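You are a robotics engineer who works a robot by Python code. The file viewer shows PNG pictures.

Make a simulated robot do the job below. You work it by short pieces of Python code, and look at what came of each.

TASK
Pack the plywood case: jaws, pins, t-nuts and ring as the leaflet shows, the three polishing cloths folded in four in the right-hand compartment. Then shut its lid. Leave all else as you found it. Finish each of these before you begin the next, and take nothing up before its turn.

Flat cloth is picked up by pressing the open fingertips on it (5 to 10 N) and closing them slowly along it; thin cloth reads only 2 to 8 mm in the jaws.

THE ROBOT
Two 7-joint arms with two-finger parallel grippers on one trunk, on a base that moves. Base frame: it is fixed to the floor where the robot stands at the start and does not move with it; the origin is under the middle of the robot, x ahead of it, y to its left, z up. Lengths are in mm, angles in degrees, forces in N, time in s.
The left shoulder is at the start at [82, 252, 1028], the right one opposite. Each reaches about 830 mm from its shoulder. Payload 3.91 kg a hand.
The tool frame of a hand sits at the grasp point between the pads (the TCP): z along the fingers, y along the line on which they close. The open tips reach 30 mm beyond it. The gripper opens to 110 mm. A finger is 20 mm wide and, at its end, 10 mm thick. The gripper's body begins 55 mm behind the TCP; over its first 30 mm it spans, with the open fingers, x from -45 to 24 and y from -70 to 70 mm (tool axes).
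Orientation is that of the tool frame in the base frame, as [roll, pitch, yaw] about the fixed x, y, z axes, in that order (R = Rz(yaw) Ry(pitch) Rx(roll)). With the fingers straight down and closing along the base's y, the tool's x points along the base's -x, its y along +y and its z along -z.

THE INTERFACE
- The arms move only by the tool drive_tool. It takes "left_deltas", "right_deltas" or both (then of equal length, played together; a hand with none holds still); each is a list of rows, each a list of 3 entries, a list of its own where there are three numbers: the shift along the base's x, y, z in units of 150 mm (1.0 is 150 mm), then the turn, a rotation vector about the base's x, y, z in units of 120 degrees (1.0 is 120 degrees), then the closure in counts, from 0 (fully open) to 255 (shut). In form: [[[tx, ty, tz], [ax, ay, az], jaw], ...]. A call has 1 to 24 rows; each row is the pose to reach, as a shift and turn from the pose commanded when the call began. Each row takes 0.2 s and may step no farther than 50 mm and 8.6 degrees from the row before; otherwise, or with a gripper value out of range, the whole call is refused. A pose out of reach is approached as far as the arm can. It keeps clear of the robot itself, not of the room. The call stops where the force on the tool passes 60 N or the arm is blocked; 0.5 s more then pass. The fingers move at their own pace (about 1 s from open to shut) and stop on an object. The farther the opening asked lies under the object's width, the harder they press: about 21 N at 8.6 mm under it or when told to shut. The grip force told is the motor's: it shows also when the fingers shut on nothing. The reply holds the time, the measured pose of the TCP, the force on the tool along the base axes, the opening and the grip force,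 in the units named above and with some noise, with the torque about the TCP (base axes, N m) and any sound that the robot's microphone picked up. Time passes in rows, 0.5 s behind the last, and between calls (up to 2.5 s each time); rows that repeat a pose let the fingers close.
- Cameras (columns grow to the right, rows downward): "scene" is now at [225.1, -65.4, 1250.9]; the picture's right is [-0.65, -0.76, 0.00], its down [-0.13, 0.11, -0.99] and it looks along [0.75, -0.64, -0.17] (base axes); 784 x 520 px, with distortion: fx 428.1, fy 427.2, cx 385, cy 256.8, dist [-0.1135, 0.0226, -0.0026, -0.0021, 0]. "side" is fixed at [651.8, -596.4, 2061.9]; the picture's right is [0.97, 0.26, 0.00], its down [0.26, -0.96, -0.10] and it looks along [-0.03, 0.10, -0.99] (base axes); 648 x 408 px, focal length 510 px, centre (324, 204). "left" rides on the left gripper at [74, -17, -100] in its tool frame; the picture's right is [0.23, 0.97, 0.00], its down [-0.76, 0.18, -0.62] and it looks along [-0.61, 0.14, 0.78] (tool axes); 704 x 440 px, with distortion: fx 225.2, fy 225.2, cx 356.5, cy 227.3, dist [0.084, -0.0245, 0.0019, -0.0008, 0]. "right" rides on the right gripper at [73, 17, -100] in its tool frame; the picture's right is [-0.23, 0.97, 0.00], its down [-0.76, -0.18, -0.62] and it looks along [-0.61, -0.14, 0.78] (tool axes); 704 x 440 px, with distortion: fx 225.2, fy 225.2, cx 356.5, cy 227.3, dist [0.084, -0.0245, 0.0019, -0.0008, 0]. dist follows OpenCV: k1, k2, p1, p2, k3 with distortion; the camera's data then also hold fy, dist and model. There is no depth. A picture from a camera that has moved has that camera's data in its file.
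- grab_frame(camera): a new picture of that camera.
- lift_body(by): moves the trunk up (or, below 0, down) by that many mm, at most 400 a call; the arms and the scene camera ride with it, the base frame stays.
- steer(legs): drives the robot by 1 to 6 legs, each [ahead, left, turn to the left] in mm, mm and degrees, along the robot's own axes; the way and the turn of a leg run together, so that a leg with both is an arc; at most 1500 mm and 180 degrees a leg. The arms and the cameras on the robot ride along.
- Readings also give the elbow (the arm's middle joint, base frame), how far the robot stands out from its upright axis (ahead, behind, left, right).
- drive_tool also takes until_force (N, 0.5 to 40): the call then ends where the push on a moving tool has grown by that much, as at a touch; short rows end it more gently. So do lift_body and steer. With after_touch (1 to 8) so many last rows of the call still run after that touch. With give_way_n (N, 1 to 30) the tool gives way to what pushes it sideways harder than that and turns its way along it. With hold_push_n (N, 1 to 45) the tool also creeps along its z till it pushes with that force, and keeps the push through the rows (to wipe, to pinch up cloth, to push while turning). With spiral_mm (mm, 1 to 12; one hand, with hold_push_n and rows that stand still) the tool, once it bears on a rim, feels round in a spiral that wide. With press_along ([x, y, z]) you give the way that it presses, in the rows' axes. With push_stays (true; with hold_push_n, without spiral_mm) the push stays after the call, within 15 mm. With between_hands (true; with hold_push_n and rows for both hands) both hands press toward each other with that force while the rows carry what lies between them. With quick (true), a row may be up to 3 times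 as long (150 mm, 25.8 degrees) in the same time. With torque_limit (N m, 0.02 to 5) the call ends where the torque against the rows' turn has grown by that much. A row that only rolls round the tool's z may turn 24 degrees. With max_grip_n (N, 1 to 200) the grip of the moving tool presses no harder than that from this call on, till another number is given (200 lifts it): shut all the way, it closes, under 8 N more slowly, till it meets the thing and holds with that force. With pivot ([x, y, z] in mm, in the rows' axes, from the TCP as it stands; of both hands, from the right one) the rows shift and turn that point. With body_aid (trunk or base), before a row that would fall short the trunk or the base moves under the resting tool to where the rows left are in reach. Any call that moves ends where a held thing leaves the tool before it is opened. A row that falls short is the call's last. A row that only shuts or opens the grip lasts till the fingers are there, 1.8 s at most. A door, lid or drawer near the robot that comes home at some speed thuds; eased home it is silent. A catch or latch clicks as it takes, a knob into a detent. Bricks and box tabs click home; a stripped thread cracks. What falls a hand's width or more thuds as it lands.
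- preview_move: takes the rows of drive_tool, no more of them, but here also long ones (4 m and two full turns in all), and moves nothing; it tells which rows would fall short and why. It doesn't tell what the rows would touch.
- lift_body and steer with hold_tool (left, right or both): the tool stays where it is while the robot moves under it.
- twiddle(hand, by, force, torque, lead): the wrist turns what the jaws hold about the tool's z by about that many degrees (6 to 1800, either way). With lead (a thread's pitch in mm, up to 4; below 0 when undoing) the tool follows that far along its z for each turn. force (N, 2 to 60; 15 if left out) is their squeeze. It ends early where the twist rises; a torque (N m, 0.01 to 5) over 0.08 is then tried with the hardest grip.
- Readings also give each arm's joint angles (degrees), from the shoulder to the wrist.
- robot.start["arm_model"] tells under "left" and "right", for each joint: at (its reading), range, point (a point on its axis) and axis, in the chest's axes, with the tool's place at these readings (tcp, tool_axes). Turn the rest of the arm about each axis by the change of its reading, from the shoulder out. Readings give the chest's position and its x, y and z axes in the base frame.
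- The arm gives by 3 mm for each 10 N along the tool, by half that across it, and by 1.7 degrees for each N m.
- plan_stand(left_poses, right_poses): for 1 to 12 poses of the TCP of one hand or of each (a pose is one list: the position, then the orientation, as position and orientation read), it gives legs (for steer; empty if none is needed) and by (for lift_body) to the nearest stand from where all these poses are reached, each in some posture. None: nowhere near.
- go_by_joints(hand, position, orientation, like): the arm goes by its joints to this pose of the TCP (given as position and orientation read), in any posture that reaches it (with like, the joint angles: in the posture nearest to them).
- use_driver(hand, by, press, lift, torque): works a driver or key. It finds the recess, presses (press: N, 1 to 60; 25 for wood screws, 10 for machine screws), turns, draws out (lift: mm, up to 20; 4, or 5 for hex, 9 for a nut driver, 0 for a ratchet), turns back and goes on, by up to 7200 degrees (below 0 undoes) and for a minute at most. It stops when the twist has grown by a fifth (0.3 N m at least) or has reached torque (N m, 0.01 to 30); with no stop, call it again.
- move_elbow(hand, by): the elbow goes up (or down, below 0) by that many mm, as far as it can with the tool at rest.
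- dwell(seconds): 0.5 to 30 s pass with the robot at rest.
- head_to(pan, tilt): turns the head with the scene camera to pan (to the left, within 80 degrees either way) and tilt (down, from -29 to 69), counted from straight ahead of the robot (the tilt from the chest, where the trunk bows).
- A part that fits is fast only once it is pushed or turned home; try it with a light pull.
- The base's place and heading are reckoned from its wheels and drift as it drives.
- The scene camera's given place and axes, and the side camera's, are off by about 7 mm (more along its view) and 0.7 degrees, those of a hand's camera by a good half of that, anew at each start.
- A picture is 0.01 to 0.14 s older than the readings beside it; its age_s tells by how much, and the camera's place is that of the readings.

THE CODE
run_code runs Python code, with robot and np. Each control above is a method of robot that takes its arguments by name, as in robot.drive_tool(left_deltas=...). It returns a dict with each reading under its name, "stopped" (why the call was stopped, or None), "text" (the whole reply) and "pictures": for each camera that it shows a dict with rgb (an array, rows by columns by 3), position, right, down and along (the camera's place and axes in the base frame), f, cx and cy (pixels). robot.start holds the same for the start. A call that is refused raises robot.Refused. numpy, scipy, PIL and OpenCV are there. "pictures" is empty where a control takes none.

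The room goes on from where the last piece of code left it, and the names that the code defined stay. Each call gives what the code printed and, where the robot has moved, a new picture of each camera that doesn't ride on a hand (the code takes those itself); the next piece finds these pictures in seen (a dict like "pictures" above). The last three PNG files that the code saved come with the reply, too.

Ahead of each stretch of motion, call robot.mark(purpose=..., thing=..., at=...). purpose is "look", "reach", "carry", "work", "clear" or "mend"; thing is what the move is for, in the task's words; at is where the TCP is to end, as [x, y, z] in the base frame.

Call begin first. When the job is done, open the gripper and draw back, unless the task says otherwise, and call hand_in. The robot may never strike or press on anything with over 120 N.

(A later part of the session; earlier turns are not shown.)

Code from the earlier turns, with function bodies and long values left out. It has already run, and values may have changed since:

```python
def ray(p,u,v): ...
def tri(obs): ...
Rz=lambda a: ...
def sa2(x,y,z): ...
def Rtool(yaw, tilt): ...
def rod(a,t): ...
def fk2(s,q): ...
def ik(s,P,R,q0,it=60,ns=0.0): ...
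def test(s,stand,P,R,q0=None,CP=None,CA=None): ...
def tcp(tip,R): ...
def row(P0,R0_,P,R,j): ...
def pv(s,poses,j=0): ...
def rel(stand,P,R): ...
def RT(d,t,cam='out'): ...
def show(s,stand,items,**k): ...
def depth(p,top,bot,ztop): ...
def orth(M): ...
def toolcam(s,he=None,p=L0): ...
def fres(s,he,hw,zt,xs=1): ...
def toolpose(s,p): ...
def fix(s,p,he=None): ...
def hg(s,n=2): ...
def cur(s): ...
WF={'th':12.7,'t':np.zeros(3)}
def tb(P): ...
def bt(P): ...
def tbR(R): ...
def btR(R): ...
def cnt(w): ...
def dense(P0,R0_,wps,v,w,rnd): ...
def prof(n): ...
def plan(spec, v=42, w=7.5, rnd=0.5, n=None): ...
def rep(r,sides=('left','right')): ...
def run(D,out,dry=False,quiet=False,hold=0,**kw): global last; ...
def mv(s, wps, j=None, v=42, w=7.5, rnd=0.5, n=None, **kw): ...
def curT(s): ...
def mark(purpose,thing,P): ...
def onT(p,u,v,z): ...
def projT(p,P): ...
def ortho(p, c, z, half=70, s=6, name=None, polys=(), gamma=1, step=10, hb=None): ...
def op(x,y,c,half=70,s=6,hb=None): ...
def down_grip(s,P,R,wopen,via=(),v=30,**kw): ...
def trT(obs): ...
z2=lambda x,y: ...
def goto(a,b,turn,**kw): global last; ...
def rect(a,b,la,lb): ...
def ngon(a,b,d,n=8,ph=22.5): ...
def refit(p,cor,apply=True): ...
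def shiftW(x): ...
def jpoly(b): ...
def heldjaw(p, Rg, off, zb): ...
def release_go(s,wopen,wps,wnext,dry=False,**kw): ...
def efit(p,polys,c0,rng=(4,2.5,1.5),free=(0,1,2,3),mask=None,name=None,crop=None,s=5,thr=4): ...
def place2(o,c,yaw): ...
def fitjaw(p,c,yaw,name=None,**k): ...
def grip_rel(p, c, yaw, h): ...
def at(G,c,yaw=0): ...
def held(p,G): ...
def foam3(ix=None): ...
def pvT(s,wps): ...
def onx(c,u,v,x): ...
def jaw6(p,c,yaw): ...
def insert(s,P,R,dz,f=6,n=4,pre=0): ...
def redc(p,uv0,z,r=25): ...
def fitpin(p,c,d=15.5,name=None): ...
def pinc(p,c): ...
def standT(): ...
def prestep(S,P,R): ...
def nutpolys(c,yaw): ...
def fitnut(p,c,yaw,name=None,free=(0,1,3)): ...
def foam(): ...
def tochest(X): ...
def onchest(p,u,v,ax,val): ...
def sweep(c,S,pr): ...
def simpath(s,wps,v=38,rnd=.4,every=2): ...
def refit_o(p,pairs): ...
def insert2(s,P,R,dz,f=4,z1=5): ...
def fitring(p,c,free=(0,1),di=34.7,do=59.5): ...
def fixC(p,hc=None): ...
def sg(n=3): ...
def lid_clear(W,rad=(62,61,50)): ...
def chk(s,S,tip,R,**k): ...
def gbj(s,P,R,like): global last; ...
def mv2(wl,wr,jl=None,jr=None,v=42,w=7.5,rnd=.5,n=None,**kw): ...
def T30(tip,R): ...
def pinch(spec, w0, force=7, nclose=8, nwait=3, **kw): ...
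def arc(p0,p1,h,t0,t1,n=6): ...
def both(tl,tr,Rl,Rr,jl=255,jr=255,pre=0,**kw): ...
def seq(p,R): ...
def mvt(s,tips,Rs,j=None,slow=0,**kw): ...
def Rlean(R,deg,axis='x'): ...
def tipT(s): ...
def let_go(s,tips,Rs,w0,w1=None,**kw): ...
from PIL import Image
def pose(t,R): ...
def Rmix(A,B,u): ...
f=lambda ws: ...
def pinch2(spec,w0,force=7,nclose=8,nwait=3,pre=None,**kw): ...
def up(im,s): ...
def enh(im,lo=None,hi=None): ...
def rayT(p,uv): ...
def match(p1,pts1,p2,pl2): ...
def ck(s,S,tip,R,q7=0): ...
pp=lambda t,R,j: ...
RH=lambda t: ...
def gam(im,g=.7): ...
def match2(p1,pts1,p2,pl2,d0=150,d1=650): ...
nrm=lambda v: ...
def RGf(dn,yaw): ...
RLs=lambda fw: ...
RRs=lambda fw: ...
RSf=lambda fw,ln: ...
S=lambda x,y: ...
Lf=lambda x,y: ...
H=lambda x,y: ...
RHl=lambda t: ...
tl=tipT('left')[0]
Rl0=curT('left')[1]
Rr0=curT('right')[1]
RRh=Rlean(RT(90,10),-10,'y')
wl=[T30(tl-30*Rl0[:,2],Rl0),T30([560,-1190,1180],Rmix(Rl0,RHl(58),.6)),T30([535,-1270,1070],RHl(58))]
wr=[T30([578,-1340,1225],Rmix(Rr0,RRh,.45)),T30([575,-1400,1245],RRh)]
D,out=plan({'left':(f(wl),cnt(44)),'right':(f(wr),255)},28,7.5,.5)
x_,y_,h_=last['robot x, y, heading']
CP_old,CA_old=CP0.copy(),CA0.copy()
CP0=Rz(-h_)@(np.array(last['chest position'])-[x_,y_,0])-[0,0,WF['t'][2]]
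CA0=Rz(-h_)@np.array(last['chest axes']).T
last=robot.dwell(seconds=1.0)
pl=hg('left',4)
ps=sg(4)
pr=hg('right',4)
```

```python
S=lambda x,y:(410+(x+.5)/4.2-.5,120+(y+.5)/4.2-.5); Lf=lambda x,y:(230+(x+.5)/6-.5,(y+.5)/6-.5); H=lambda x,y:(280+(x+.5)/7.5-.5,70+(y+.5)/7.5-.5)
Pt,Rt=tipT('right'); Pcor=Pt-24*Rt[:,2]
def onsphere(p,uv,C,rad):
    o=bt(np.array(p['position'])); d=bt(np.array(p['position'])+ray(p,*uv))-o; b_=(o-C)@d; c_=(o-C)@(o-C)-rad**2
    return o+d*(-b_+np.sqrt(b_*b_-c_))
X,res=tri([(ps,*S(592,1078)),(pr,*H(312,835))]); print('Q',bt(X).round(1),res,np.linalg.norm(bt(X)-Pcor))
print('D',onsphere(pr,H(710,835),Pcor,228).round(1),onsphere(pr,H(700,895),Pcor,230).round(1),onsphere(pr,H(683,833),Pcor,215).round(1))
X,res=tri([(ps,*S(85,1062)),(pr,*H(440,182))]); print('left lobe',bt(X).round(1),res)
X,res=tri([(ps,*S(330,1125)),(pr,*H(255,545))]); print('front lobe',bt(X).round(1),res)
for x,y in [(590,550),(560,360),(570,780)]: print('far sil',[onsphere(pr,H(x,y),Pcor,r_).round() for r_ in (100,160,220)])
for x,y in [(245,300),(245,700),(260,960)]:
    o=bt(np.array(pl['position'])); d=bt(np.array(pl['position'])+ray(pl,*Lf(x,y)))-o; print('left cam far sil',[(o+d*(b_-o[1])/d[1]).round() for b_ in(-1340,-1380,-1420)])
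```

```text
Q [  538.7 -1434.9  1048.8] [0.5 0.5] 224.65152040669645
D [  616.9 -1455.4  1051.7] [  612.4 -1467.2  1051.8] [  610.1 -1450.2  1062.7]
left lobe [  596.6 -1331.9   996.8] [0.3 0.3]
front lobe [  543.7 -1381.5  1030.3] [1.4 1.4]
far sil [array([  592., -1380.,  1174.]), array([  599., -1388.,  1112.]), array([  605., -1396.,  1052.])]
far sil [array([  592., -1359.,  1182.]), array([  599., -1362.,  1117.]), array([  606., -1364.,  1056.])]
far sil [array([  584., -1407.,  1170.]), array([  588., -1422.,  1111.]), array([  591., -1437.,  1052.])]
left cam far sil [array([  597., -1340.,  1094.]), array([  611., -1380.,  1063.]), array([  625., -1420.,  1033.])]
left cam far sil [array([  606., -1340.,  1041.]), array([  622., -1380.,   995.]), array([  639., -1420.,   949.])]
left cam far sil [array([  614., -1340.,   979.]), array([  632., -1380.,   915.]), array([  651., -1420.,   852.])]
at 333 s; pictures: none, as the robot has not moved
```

```python
Rrq=Rlean(Rlean(Rlean(RT(90,0),-120,'z'),7),-8,'y')
RLq=Rlean(RHl(65),50,'z'); print(RLq[:,2].round(2))
Rl0=curT('left')[1]; Rr0=curT('right')[1]
wl=[T30([528,-1292,1085],RLq)]; wr=[T30([612,-1400,1225],Rrq)]
simpath('left',wl+[T30([612,-1362,1050],RLq)],every=3); simpath('right',wr,every=4)
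D,out=plan({'left':(f(wl),cnt(22)),'right':(f(wr),255)},28,7.0,.5)
r=run(D,out,dry=True)
if 'every row is in reach' in r['text']:
    mark('mend','pink polishing cloth',wr[-1][0])
    r=run(D,out)
```

```text
[ 0.69 -0.58 -0.42]
0 [  535. -1246.  1087.] 0 [ 93.  37. -52. 110. -78.  64. -25.] elb [ 385. -850. 1052.] cam [  551. -1199.  1203.] [164, 105, 131]
3 [  525. -1256.  1091.] 0 [  97.   42.  -60.  123. -100.   52.    6.] elb [ 376. -829. 1071.] cam [  523. -1203.  1205.] [178, 147, 184]
6 [  513. -1268.  1095.] 0 [  97.   38.  -62.  134. -133.   64.   45.] elb [ 390. -851. 1067.] cam [  489. -1214.  1206.] [163, 164, 254]
9 [  545. -1306.  1082.] 0 [ 102.   29.  -72.  128. -148.   69.   59.] elb [ 419. -899. 1078.] cam [  510. -1254.  1191.] [138, 139, 283]
12 [  591. -1345.  1063.] 0 [ 104.   23.  -78.  115. -150.   61.   60.] elb [ 434. -932. 1085.] cam [  556. -1293.  1172.] [126, 127, 286]
0 [  570. -1405.  1275.] 0 [148.  26. -81.  79. -68. 103. -30.] elb [  380. -1658.  1311.] cam [  570. -1351.  1388.] [701, 551, 461]
4 [  578. -1405.  1270.] 0 [149.  26. -85.  77. -67. 101.  -6.] elb [  377. -1655.  1318.] cam [  608. -1364.  1385.] [700, 546, 457]
8 [  588. -1404.  1265.] 0 [149.  25. -87.  75. -68. 101.  21.] elb [  380. -1648.  1318.] cam [  640. -1393.  1379.] [695, 539, 452]
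12 [  597. -1404.  1260.] 0 [149.  23. -88.  73. -68. 101.  49.] elb [  383. -1641.  1318.] cam [  655. -1428.  1369.] [689, 532, 448]
16 [  606. -1404.  1255.] 0 [149.  22. -89.  70. -67. 101.  76.] elb [  386. -1633.  1317.] cam [  652. -1462.  1357.] [683, 526, 444]
18 [  608. -1404.  1254.] 0 [148.  22. -89.  69. -67. 101.  81.] elb [  387. -1632.  1317.] cam [  649. -1467.  1355.] [681, 525, 443]
20 rows: every row is in reach
t 337.4 stopped None []
  left T [  507.4 -1273.4  1096.3] F [0.1, 0.7, -0.4] M [-0.04, -0.03, -0.07] w 22.0 g 0.1 q [90.6, 29.0, -57.8, 137.6, -146.7, 80.4, 51.9] elb [ 402. -894. 1029.]
  right T [  608.6 -1404.   1254.6] F [0.2, -0.7, -0.1] M [0.12, 0.01, 0.04] w 2.0 g 20.8 q [151.4, 21.2, -94.8, 68.6, -63.4, 99.0, 79.1] elb [  381. -1629.  1329.]
at 337 s; pictures: scene, side
```

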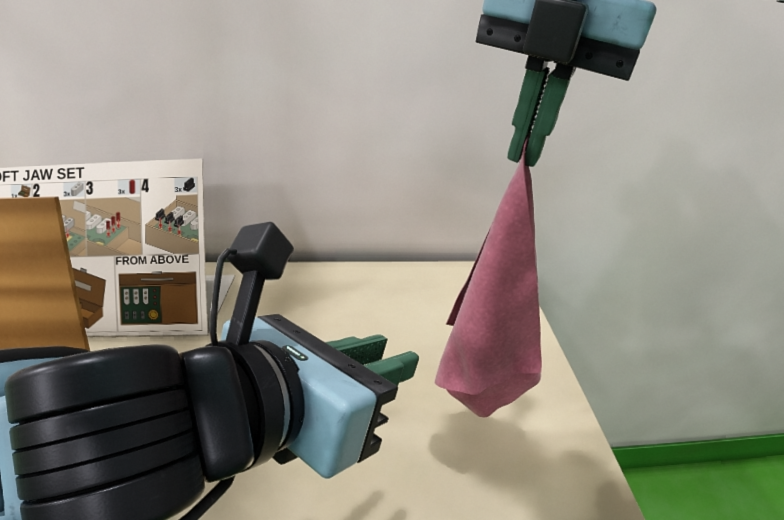

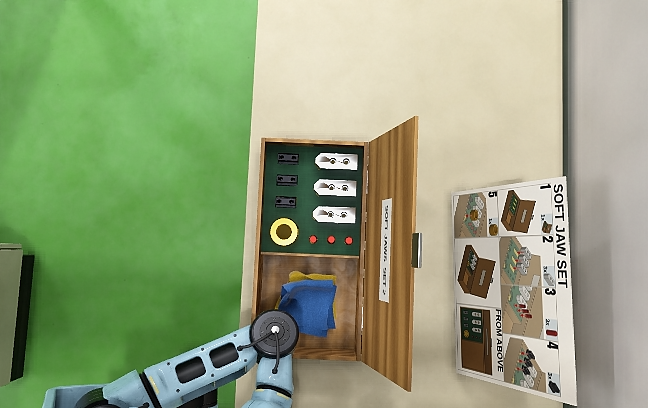

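```python
pl=hg('left',4); ps=sg(4); pr=hg('right',4)
Image.fromarray(enh(gam(up(ps['rgb'][130:450,380:620],4.2)))).save('s.png')
Image.fromarray(enh(gam(up(pl['rgb'][0:260,220:480],4.8),.85))).save('hl.png'); Image.fromarray(enh(gam(up(pr['rgb'][50:230,250:430],6.5),1.2))).save('hr.png'); print(tipT('right')[0],tipT('left')[0])
```

```text
[  611.94063601 -1400.03931258  1225.03539481] [  528.16120251 -1291.99730054  1084.18674486]
at 341 s; pictures: s.png, hl.png, hr.png
```

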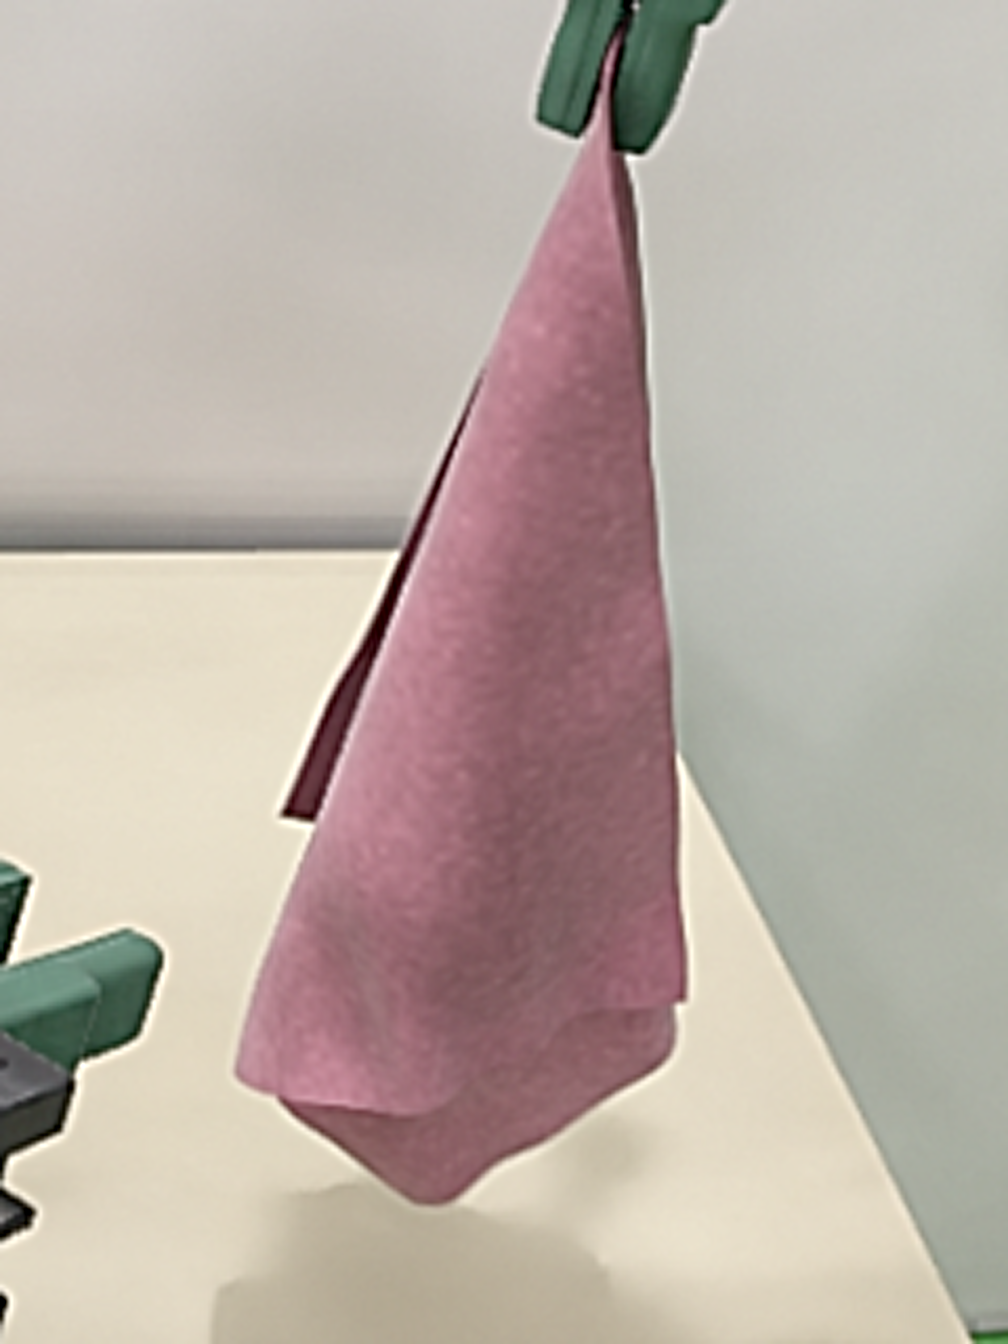

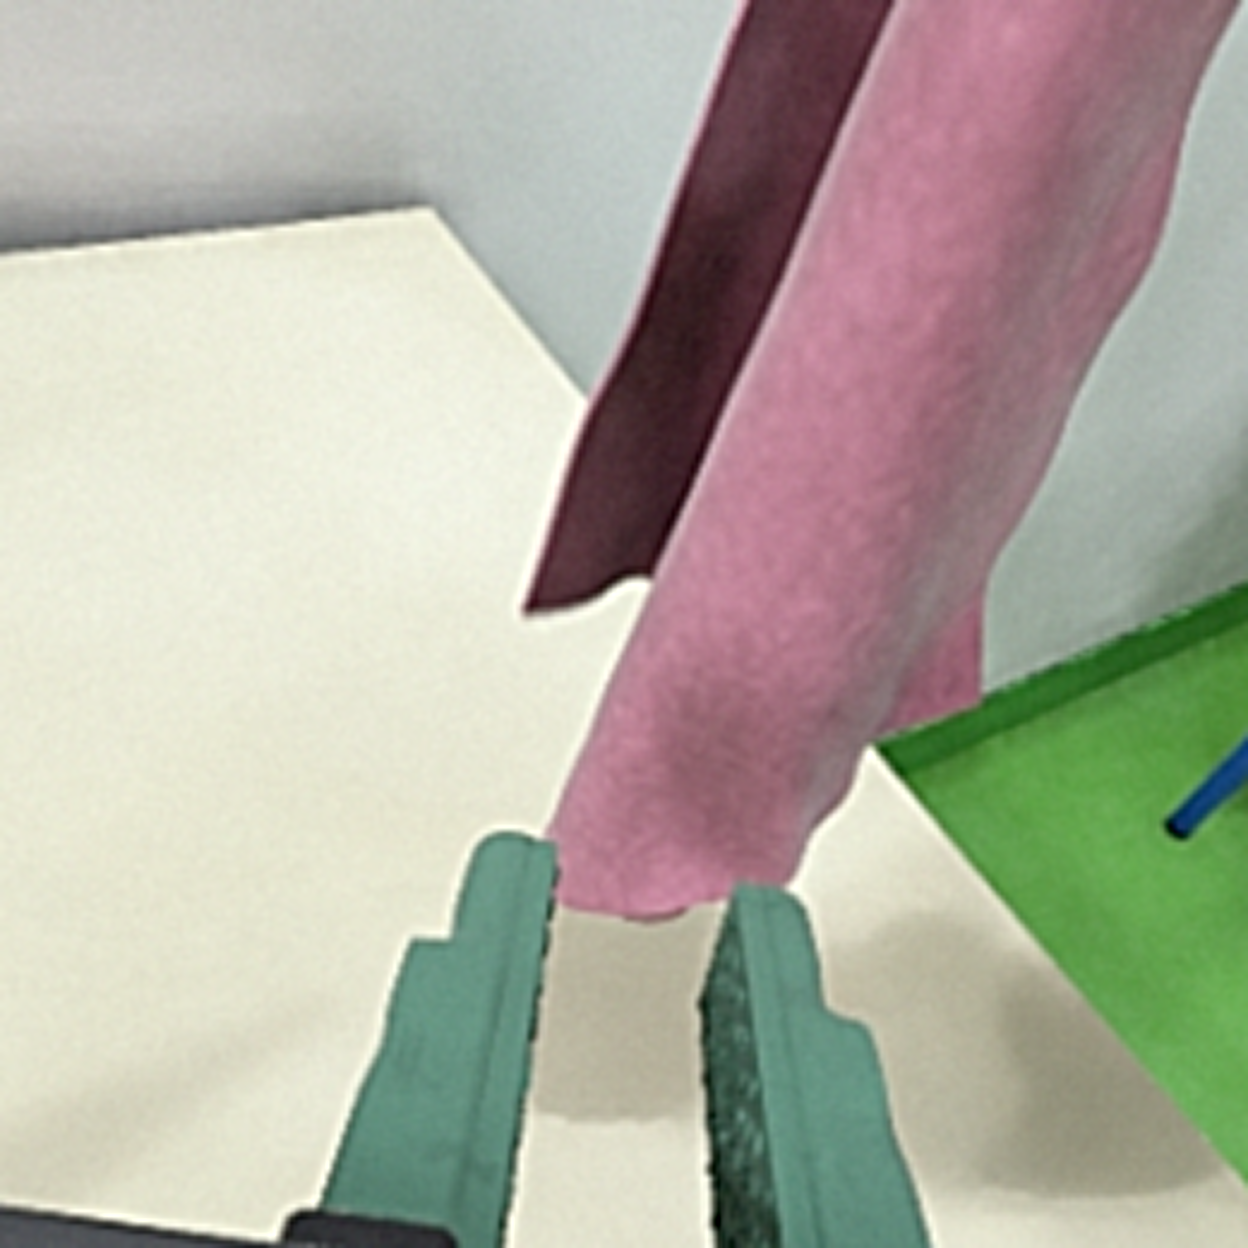

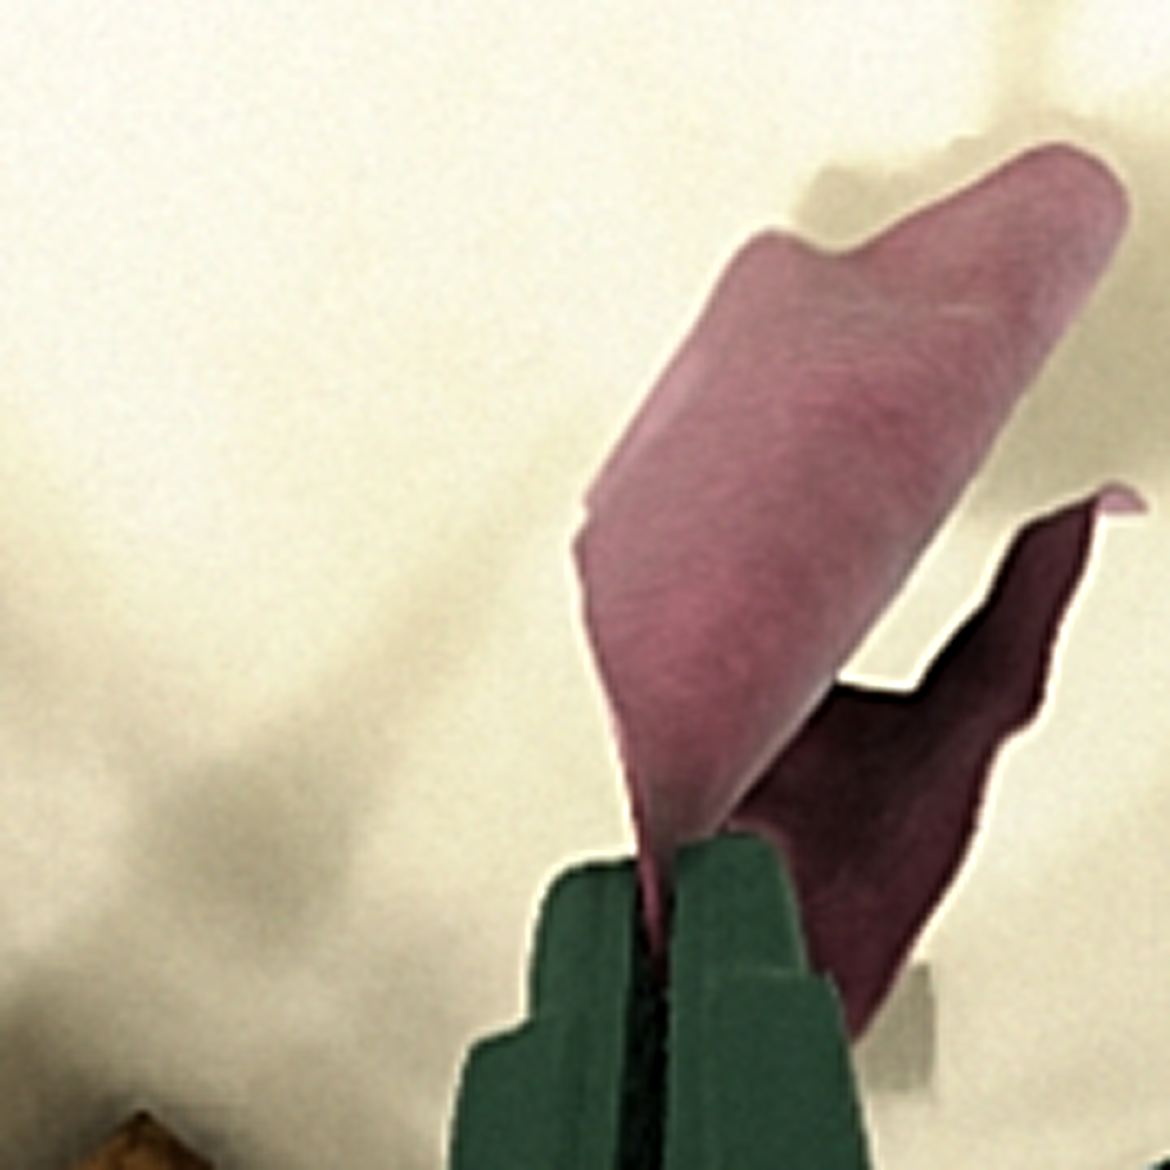

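```python
S=lambda x,y:(380+(x+.5)/4.2-.5,130+(y+.5)/4.2-.5); Lf=lambda x,y:(220+(x+.5)/4.8-.5,(y+.5)/4.8-.5); H=lambda x,y:(250+(x+.5)/6.5-.5,50+(y+.5)/6.5-.5)
for nm,obs in [('s/l',[(ps,*S(281,816)),(pl,*Lf(524,613))]),('s/r',[(ps,*S(281,816)),(pr,*H(585,510))]),('l/r',[(pr,*H(585,510)),(pl,*Lf(524,613))]),('D',[(ps,*S(686,1000)),(pl,*Lf(982,703))])]:
    X,res=tri(obs); print(nm,bt(X).round(1),res)
print('edge'); Ee=match2(pl,[Lf(*x) for x in [(545,540),(570,460),(595,400),(640,310),(675,200),(745,5)]],ps,[S(*x) for x in [(281,816),(310,745),(335,690),(370,630),(420,510),(485,370)]],100,350)
print('bottom'); match2(pl,[Lf(*x) for x in [(560,607),(600,594),(640,575)]],pr,[H(*x) for x in [(585,505),(640,410),(700,310),(740,245),(775,230)]],100,350)
# cross sections: silhouettes of the near lobe from scene and left camera
def sil(p,uv,z):
    o=bt(np.array(p['position'])); d=bt(np.array(p['position'])+ray(p,*uv))-o; return o,d
import matplotlib; matplotlib.use('Agg')
for nm,p,F,pts in [('scene',ps,S,[(237,1075),(270,950),(320,810),(370,660),(430,510)]),('left',pl,Lf,[(548,830),(600,700),(655,570),(720,420),(790,260)])]:
    for q in pts:
        o,d=sil(p,F(*q),0); print(nm,q,[(o+d*(a_-o[0])/d[0]).round() for a_ in (580,600,620)])
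```

```text
s/l [  644.7 -1353.1  1021.1] [2.5 2.5]
s/r [  642.7 -1351.6  1027.1] [1.9 1.9]
l/r [  642.1 -1349.3  1022.2] [1.8 1.8]
D [  574.5 -1443.6  1021.9] [1.2 1.2]
edge
[  644.5 -1356.5  1036.2] 0.04
[  645.3 -1361.   1053.1] 0.07
[  643.5 -1363.8  1066. ] 0.08
[  640.9 -1369.   1083.1] 0.02
[  642.8 -1374.2  1098.7] 0.02
[  642.1 -1380.2  1123.7] 0.03
bottom
[  649.5 -1367.2  1011.1] 0.01
[  653.2 -1382.3  1007.3] 0.05
[  656.6 -1397.5  1005.8] 0.04
Traceback (most recent call last):
  File "code153", line 9, in <module>
    import matplotlib; matplotlib.use('Agg')
    ^^^^^^^^^^^^^^^^^
ModuleNotFoundError: No module named 'matplotlib'
at 341 s; pictures: none, as the robot has not moved
```

```python
u=nrm([0,-.28,.96]); v=np.array([.33,-.92,-.25]); v=nrm(v-u*(u@v))
zt=np.cos(np.radians(5))*v-np.sin(np.radians(5))*u; xt=np.cos(np.radians(5))*u+np.sin(np.radians(5))*v
RGL=np.c_[xt,np.cross(zt,xt),zt]; print(RGL.round(2))
Eg=np.array([644.3,-1358.3,1047.]); Rl0=curT('left')[1]
wl=[T30([590,-1290,1075],Rmix(Rl0,RGL,.65)),T30(Eg-40*v,RGL),T30(Eg-10*v,RGL)]
simpath('left',wl+[T30(Eg+23*v,RGL)],every=2); r=pvT('left',wl+[T30(Eg+23*v,RGL)])
mark('mend','pink polishing cloth',wl[-1][0])
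r=mv('left',wl,cnt(24),v=28)
pl=hg('left',3); ps=sg(3); pr=hg('right',3)
Image.fromarray(enh(gam(up(ps['rgb'][200:450,330:600],4)))).save('s.png')
Image.fromarray(enh(gam(up(pl['rgb'][0:260,220:480],4.8),.85))).save('hl.png'); Image.fromarray(enh(gam(up(pr['rgb'][30:230,230:430],6),1.2))).save('hr.png')
```

```text
[[ 0.03 -0.94  0.33]
 [-0.36 -0.31 -0.88]
 [ 0.93 -0.09 -0.35]]
0 [  512. -1274.  1096.] 0 [  95.   32.  -62.  137. -145.   76.   54.] elb [ 403. -880. 1049.] cam [  477. -1222.  1205.] [146, 147, 277]
2 [  547. -1270.  1091.] 0 [  94.   38.  -62.  128. -135.   56.   38.] elb [ 386. -850. 1055.] cam [  518. -1211.  1198.] [164, 157, 226]
4 [  595. -1278.  1079.] 0 [  97.   38.  -66.  113. -111.   38.    7.] elb [ 390. -850. 1065.] cam [  575. -1213.  1184.] [163, 116, 161]
6 [  633. -1328.  1059.] 0 [ 99.  28. -70.  97. -96.  34. -14.] elb [ 417. -900. 1063.] cam [  619. -1260.  1164.] [136, 93, 171]
8 [  642. -1353.  1051.] 0 [ 99.  24. -72.  93. -97.  32. -14.] elb [ 426. -924. 1063.] cam [  628. -1285.  1156.] [127, 96, 192]
every row is in reach
t 345.0 stopped None []
  left T [  631.3 -1321.4  1059.1] F [0.1, 0.3, -0.6] M [-0.07, -0.04, -0.01] w 25.1 g 0.0 q [93.2, 27.2, -62.6, 97.5, -98.0, 38.8, -16.7] elb [ 411. -904. 1039.]
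at 345 s; pictures: scene, side, s.png, hl.png, hr.png
```

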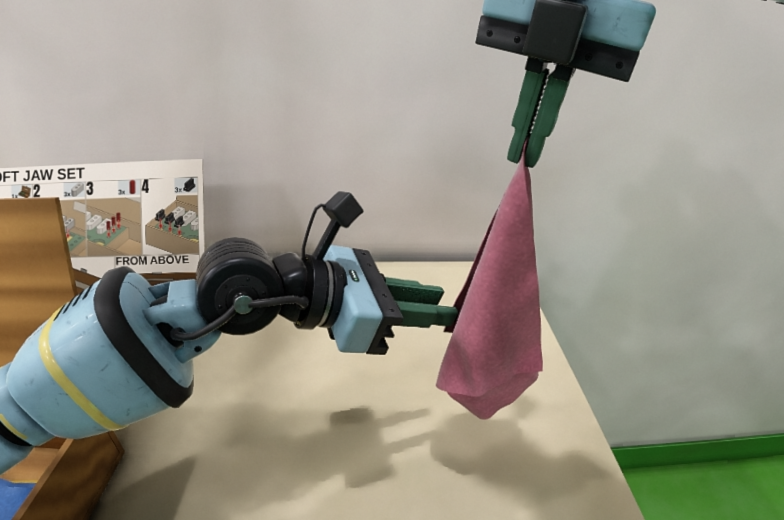

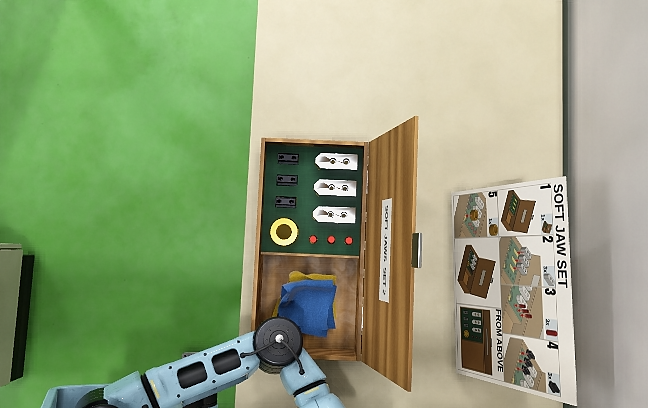

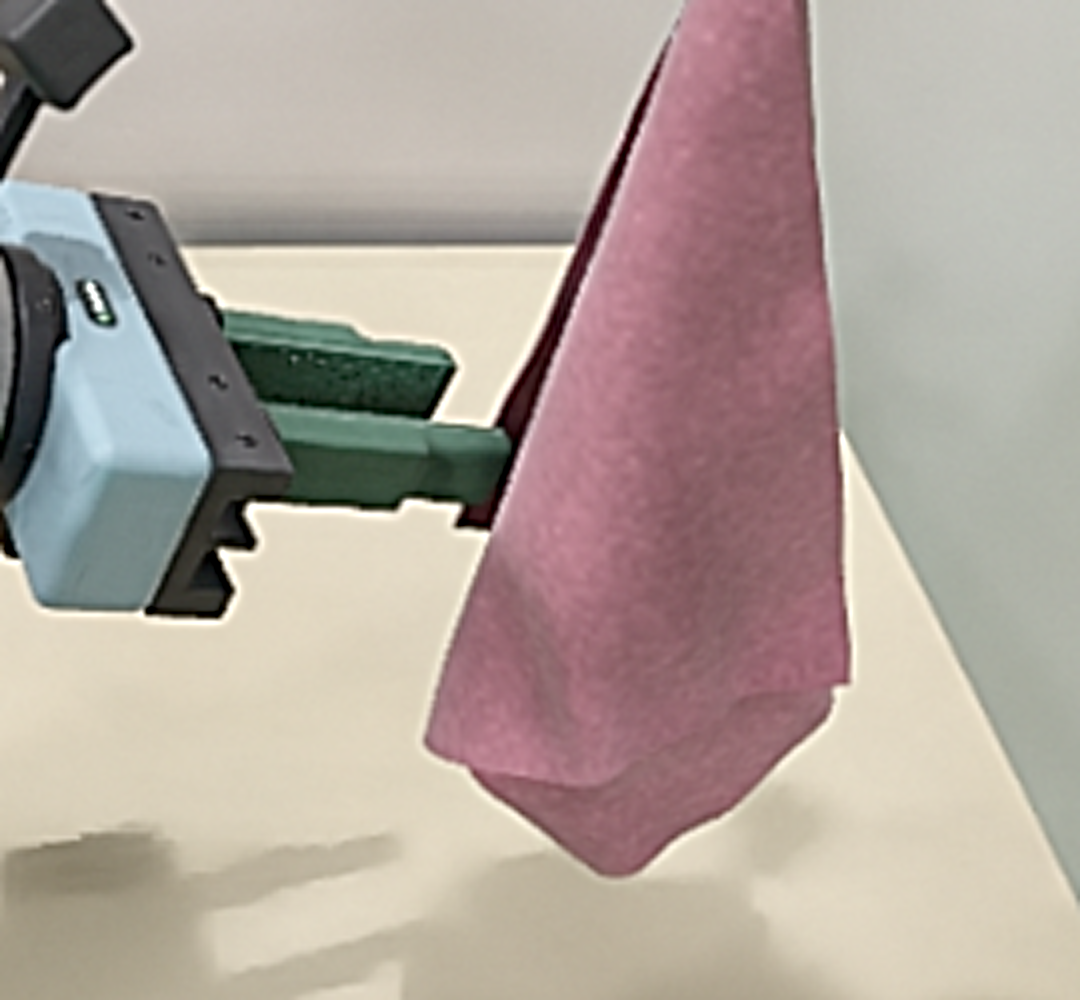

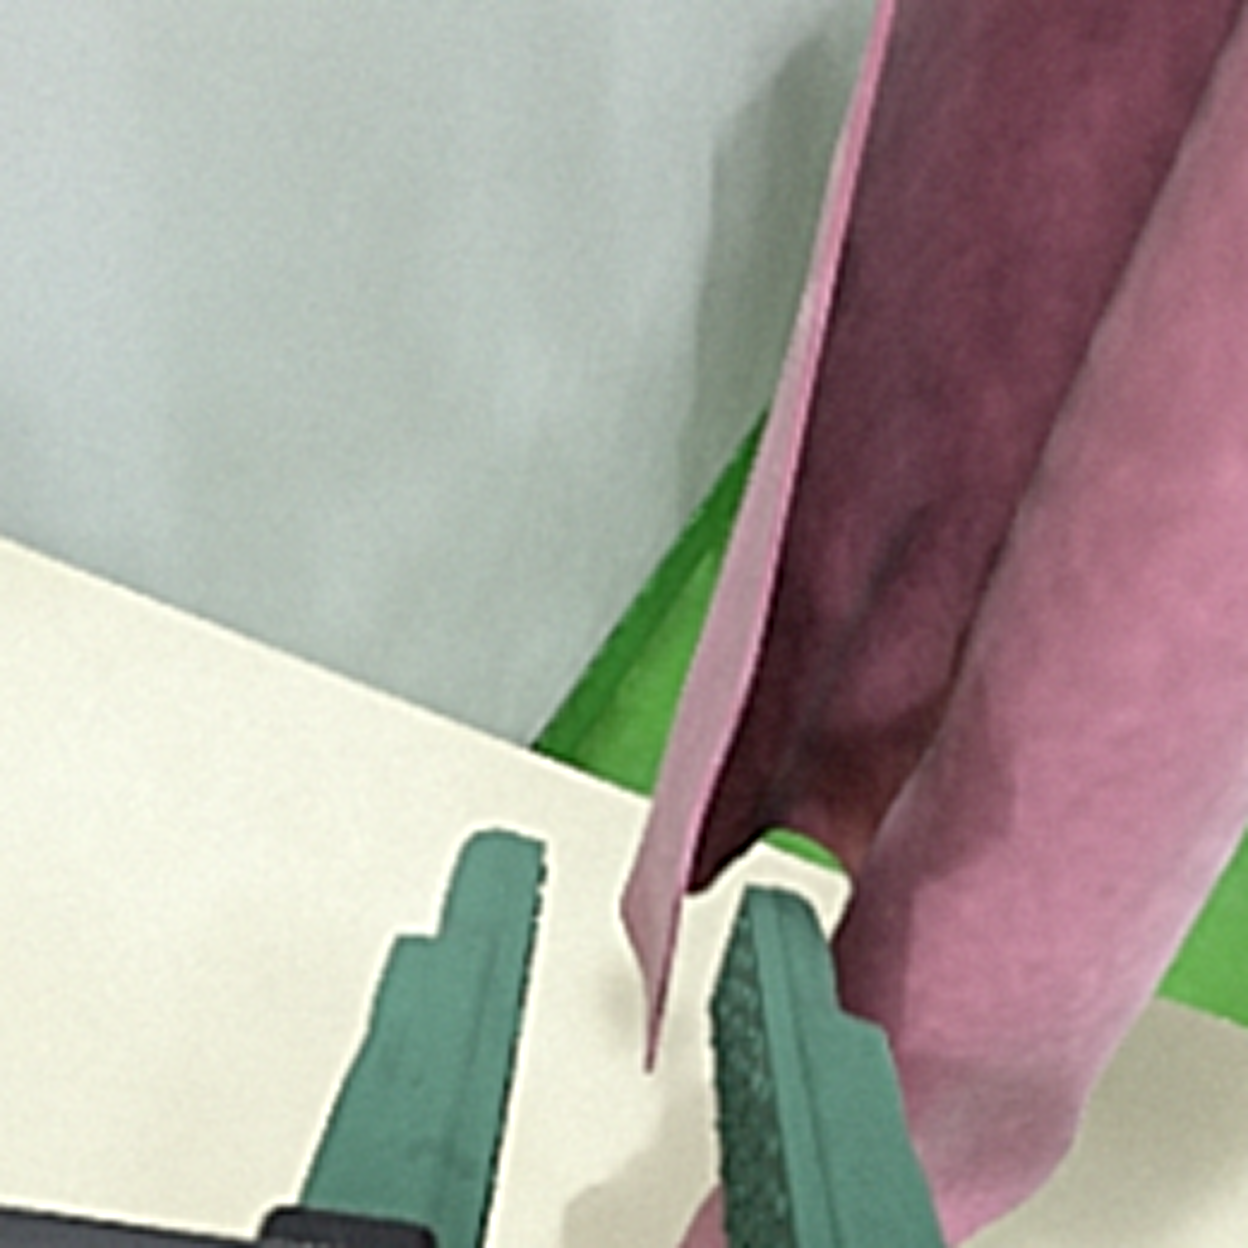

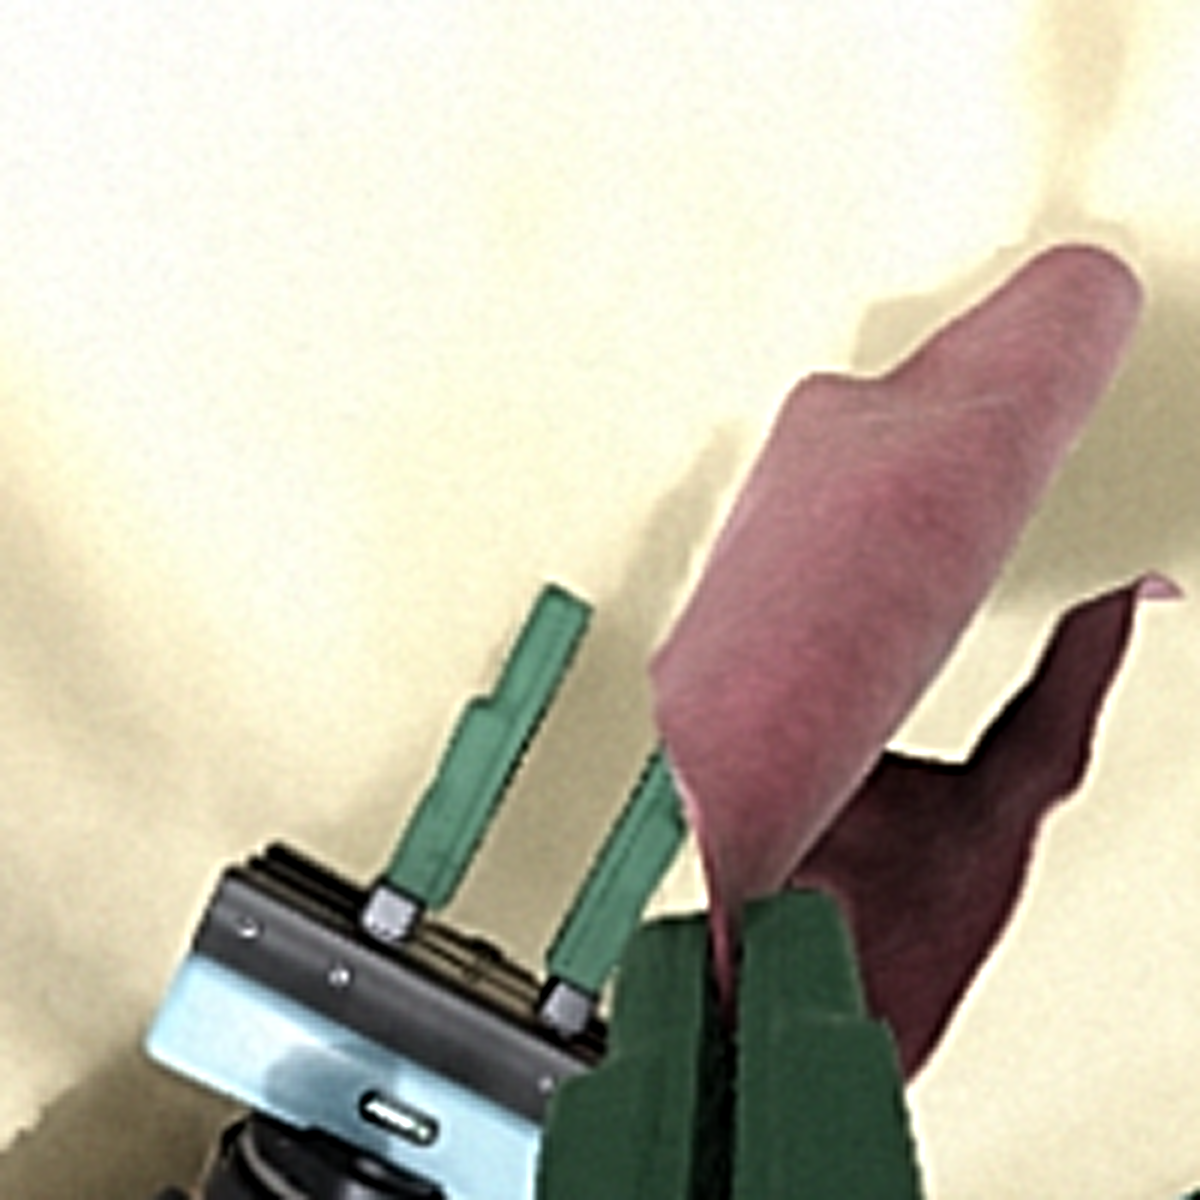

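```python
Eg2=Eg+2.5*RGL[:,1]
mark('mend','pink polishing cloth',T30(Eg2+23*v,RGL)[0])
D={'left':cur('left')}
rows=[pp(Eg2+d*v,RGL,cnt(24)) for d in(-3,8,18,23)]+[pp(Eg2+23*v,RGL,255)]*2
r=run(D,{'left':rows})
pl=hg('left',3); ps=sg(3); pr=hg('right',3)
Image.fromarray(enh(gam(up(pl['rgb'][0:260,220:480],4.8),.85))).save('hl.png'); Image.fromarray(enh(gam(up(pr['rgb'][30:230,230:430],6),1.2))).save('hr.png')
print(np.linalg.norm(tipT('left')[0]-tipT('right')[0]))
```

```text
t 346.9 stopped None []
  left T [  639.8 -1353.1  1050.9] F [0.2, 0.5, -0.6] M [-0.07, -0.03, -0.04] w 2.0 g 20.7 q [93.6, 22.1, -64.0, 93.2, -101.5, 37.7, -15.1] elb [ 420. -932. 1036.]
188.74450002436768
at 348 s; pictures: scene, side, hl.png, hr.png
```

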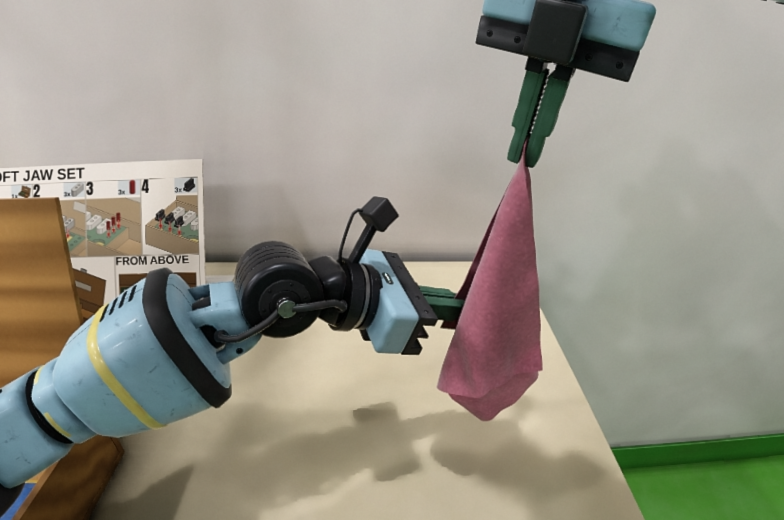

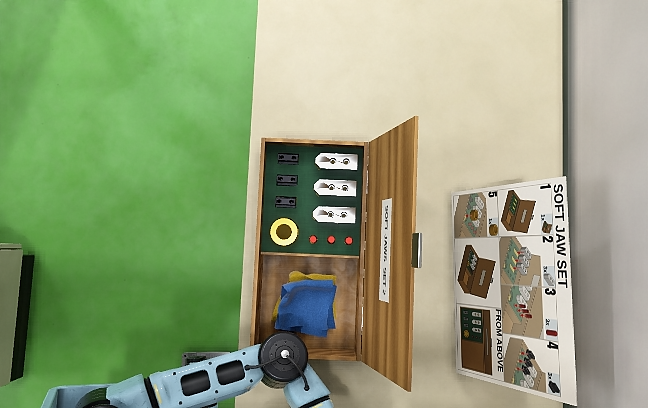

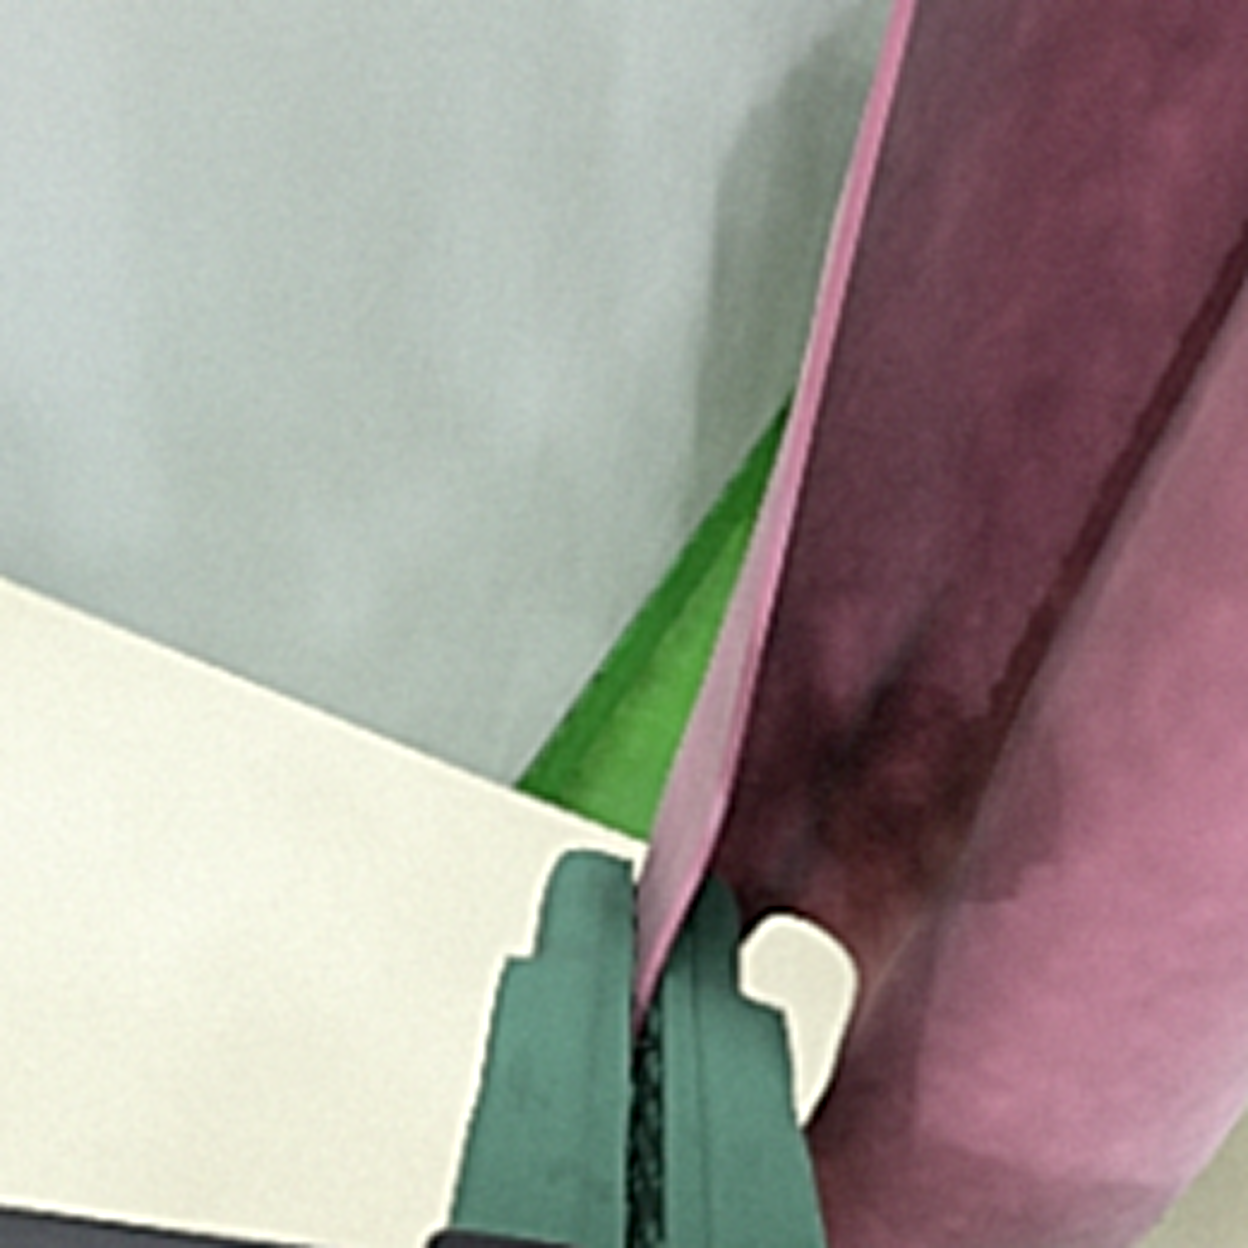

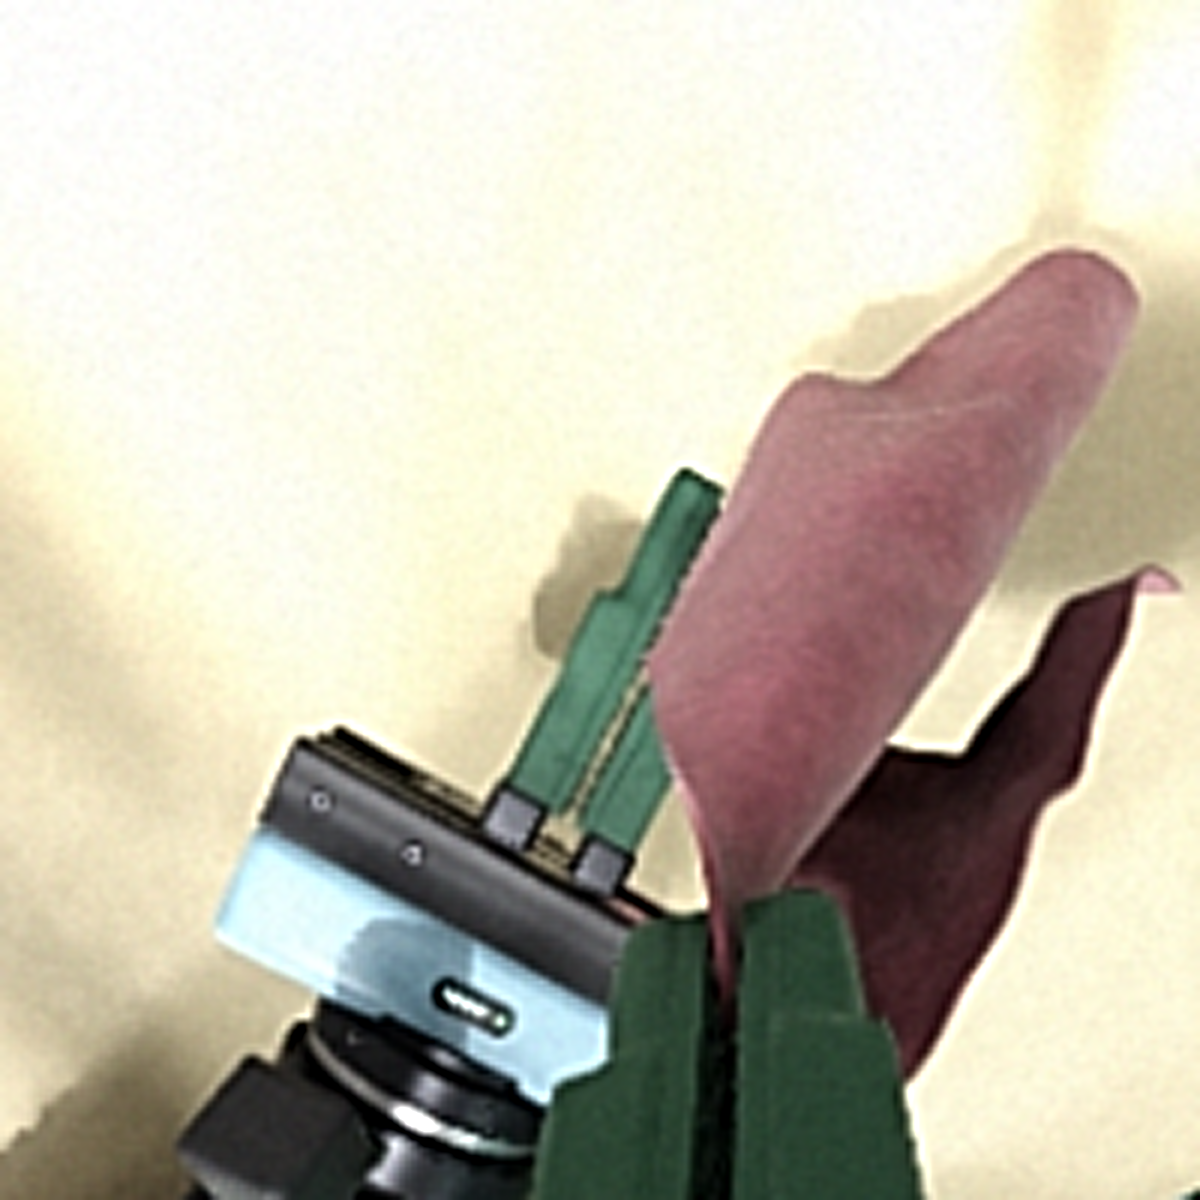

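```python
RL2=lambda fw:Rlean(RT(-90,3),-fw,'y'); RR2=lambda fw:Rlean(RT(90,30),-fw,'y')
Rl0=curT('left')[1]; Rr0=curT('right')[1]
wl=[T30([655,-1285,1100],Rmix(Rl0,RL2(12),.45)),T30([665,-1190,1110],RL2(12))]
wr=[T30([636,-1398,1190],Rmix(Rr0,RR2(12),.45)),T30([665,-1382,1116],RR2(12))]
D,out=plan({'left':(f(wl),255),'right':(f(wr),255)},24,7.0,.5)
for l,r_ in zip(out['left'],out['right']):
    a=l[0]+30*l[1][:,2]; b=r_[0]+30*r_[1][:,2]; cr=r_[0]+r_[1]@[73,17,-100]; cl=l[0]+l[1]@[74,-17,-100]
    print(bt(a).round(),bt(b).round(),'d',np.linalg.norm(a-b).round(),'cams',np.linalg.norm(cl-cr).round(),'Lcam in R',(r_[1].T@(cl-r_[0])).round())
simpath('left',wl,every=4)
r=run(D,out,dry=True)
```

```text
[  649. -1378.  1042.] [  613. -1400.  1224.] d 187.0 cams 265.0 Lcam in R [-47. -94. 109.]
[  650. -1372.  1047.] [  615. -1400.  1221.] d 181.0 cams 258.0 Lcam in R [ -42. -100.  100.]
[  651. -1360.  1053.] [  618. -1400.  1217.] d 171.0 cams 247.0 Lcam in R [ -31. -109.   85.]
[  651. -1349.  1060.] [  621. -1400.  1213.] d 163.0 cams 236.0 Lcam in R [ -19. -116.   72.]
[  652. -1338.  1067.] [  624. -1400.  1208.] d 156.0 cams 225.0 Lcam in R [  -4. -123.   59.]
[  653. -1326.  1074.] [  627. -1399.  1204.] d 151.0 cams 215.0 Lcam in R [  12. -127.   48.]
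[  653. -1315.  1082.] [  630. -1399.  1199.] d 147.0 cams 205.0 Lcam in R [  30. -130.   37.]
[  654. -1303.  1089.] [  633. -1398.  1195.] d 144.0 cams 196.0 Lcam in R [  49. -130.   27.]
[  655. -1292.  1095.] [  636. -1398.  1190.] d 144.0 cams 187.0 Lcam in R [  68. -127.   19.]
[  656. -1281.  1099.] [  639. -1396.  1183.] d 144.0 cams 178.0 Lcam in R [  87. -121.   11.]
[  657. -1270.  1101.] [  642. -1395.  1176.] d 146.0 cams 168.0 Lcam in R [ 103. -111.    5.]
[  658. -1260.  1102.] [  646. -1393.  1168.] d 149.0 cams 160.0 Lcam in R [118. -99.   0.]
[  659. -1250.  1103.] [  649. -1391.  1161.] d 153.0 cams 152.0 Lcam in R [131. -85.  -4.]
[  660. -1240.  1103.] [  652. -1390.  1153.] d 158.0 cams 145.0 Lcam in R [143. -70.  -7.]
[  661. -1229.  1105.] [  655. -1388.  1145.] d 164.0 cams 139.0 Lcam in R [152. -53. -10.]
[  662. -1219.  1106.] [  657. -1386.  1138.] d 170.0 cams 134.0 Lcam in R [160. -36. -13.]
[  663. -1209.  1107.] [  660. -1385.  1130.] d 177.0 cams 131.0 Lcam in R [166. -18. -15.]
[  664. -1198.  1109.] [  663. -1383.  1122.] d 185.0 cams 129.0 Lcam in R [170.   1. -17.]
[  665. -1192.  1110.] [  664. -1382.  1118.] d 190.0 cams 129.0 Lcam in R [172.  12. -18.]
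[  665. -1190.  1110.] [  665. -1382.  1116.] d 192.0 cams 128.0 Lcam in R [172.  16. -18.]
0 [  640. -1350.  1055.] 0 [  96.   23.  -66.   93. -101.   38.  -14.] elb [ 423. -929. 1047.] cam [  626. -1285.  1161.] [127, 98, 192]
4 [  646. -1278.  1114.] 0 [115.  26. -71.  89. -88.  64. -20.] elb [ 432. -910. 1151.] cam [  637. -1263.  1238.] [145, 103, 176]
8 [  655. -1215.  1134.] 0 [130.  23. -83.  78. -83.  85. -30.] elb [ 429. -933. 1228.] cam [  649. -1259.  1251.] [169, 130, 196]
11 [  659. -1188.  1139.] 0 [136.  20. -91.  73. -81.  92. -36.] elb [ 424. -949. 1258.] cam [  654. -1257.  1245.] [182, 147, 189]
20 rows: every row is in reach
at 348 s; pictures: scene, side
```

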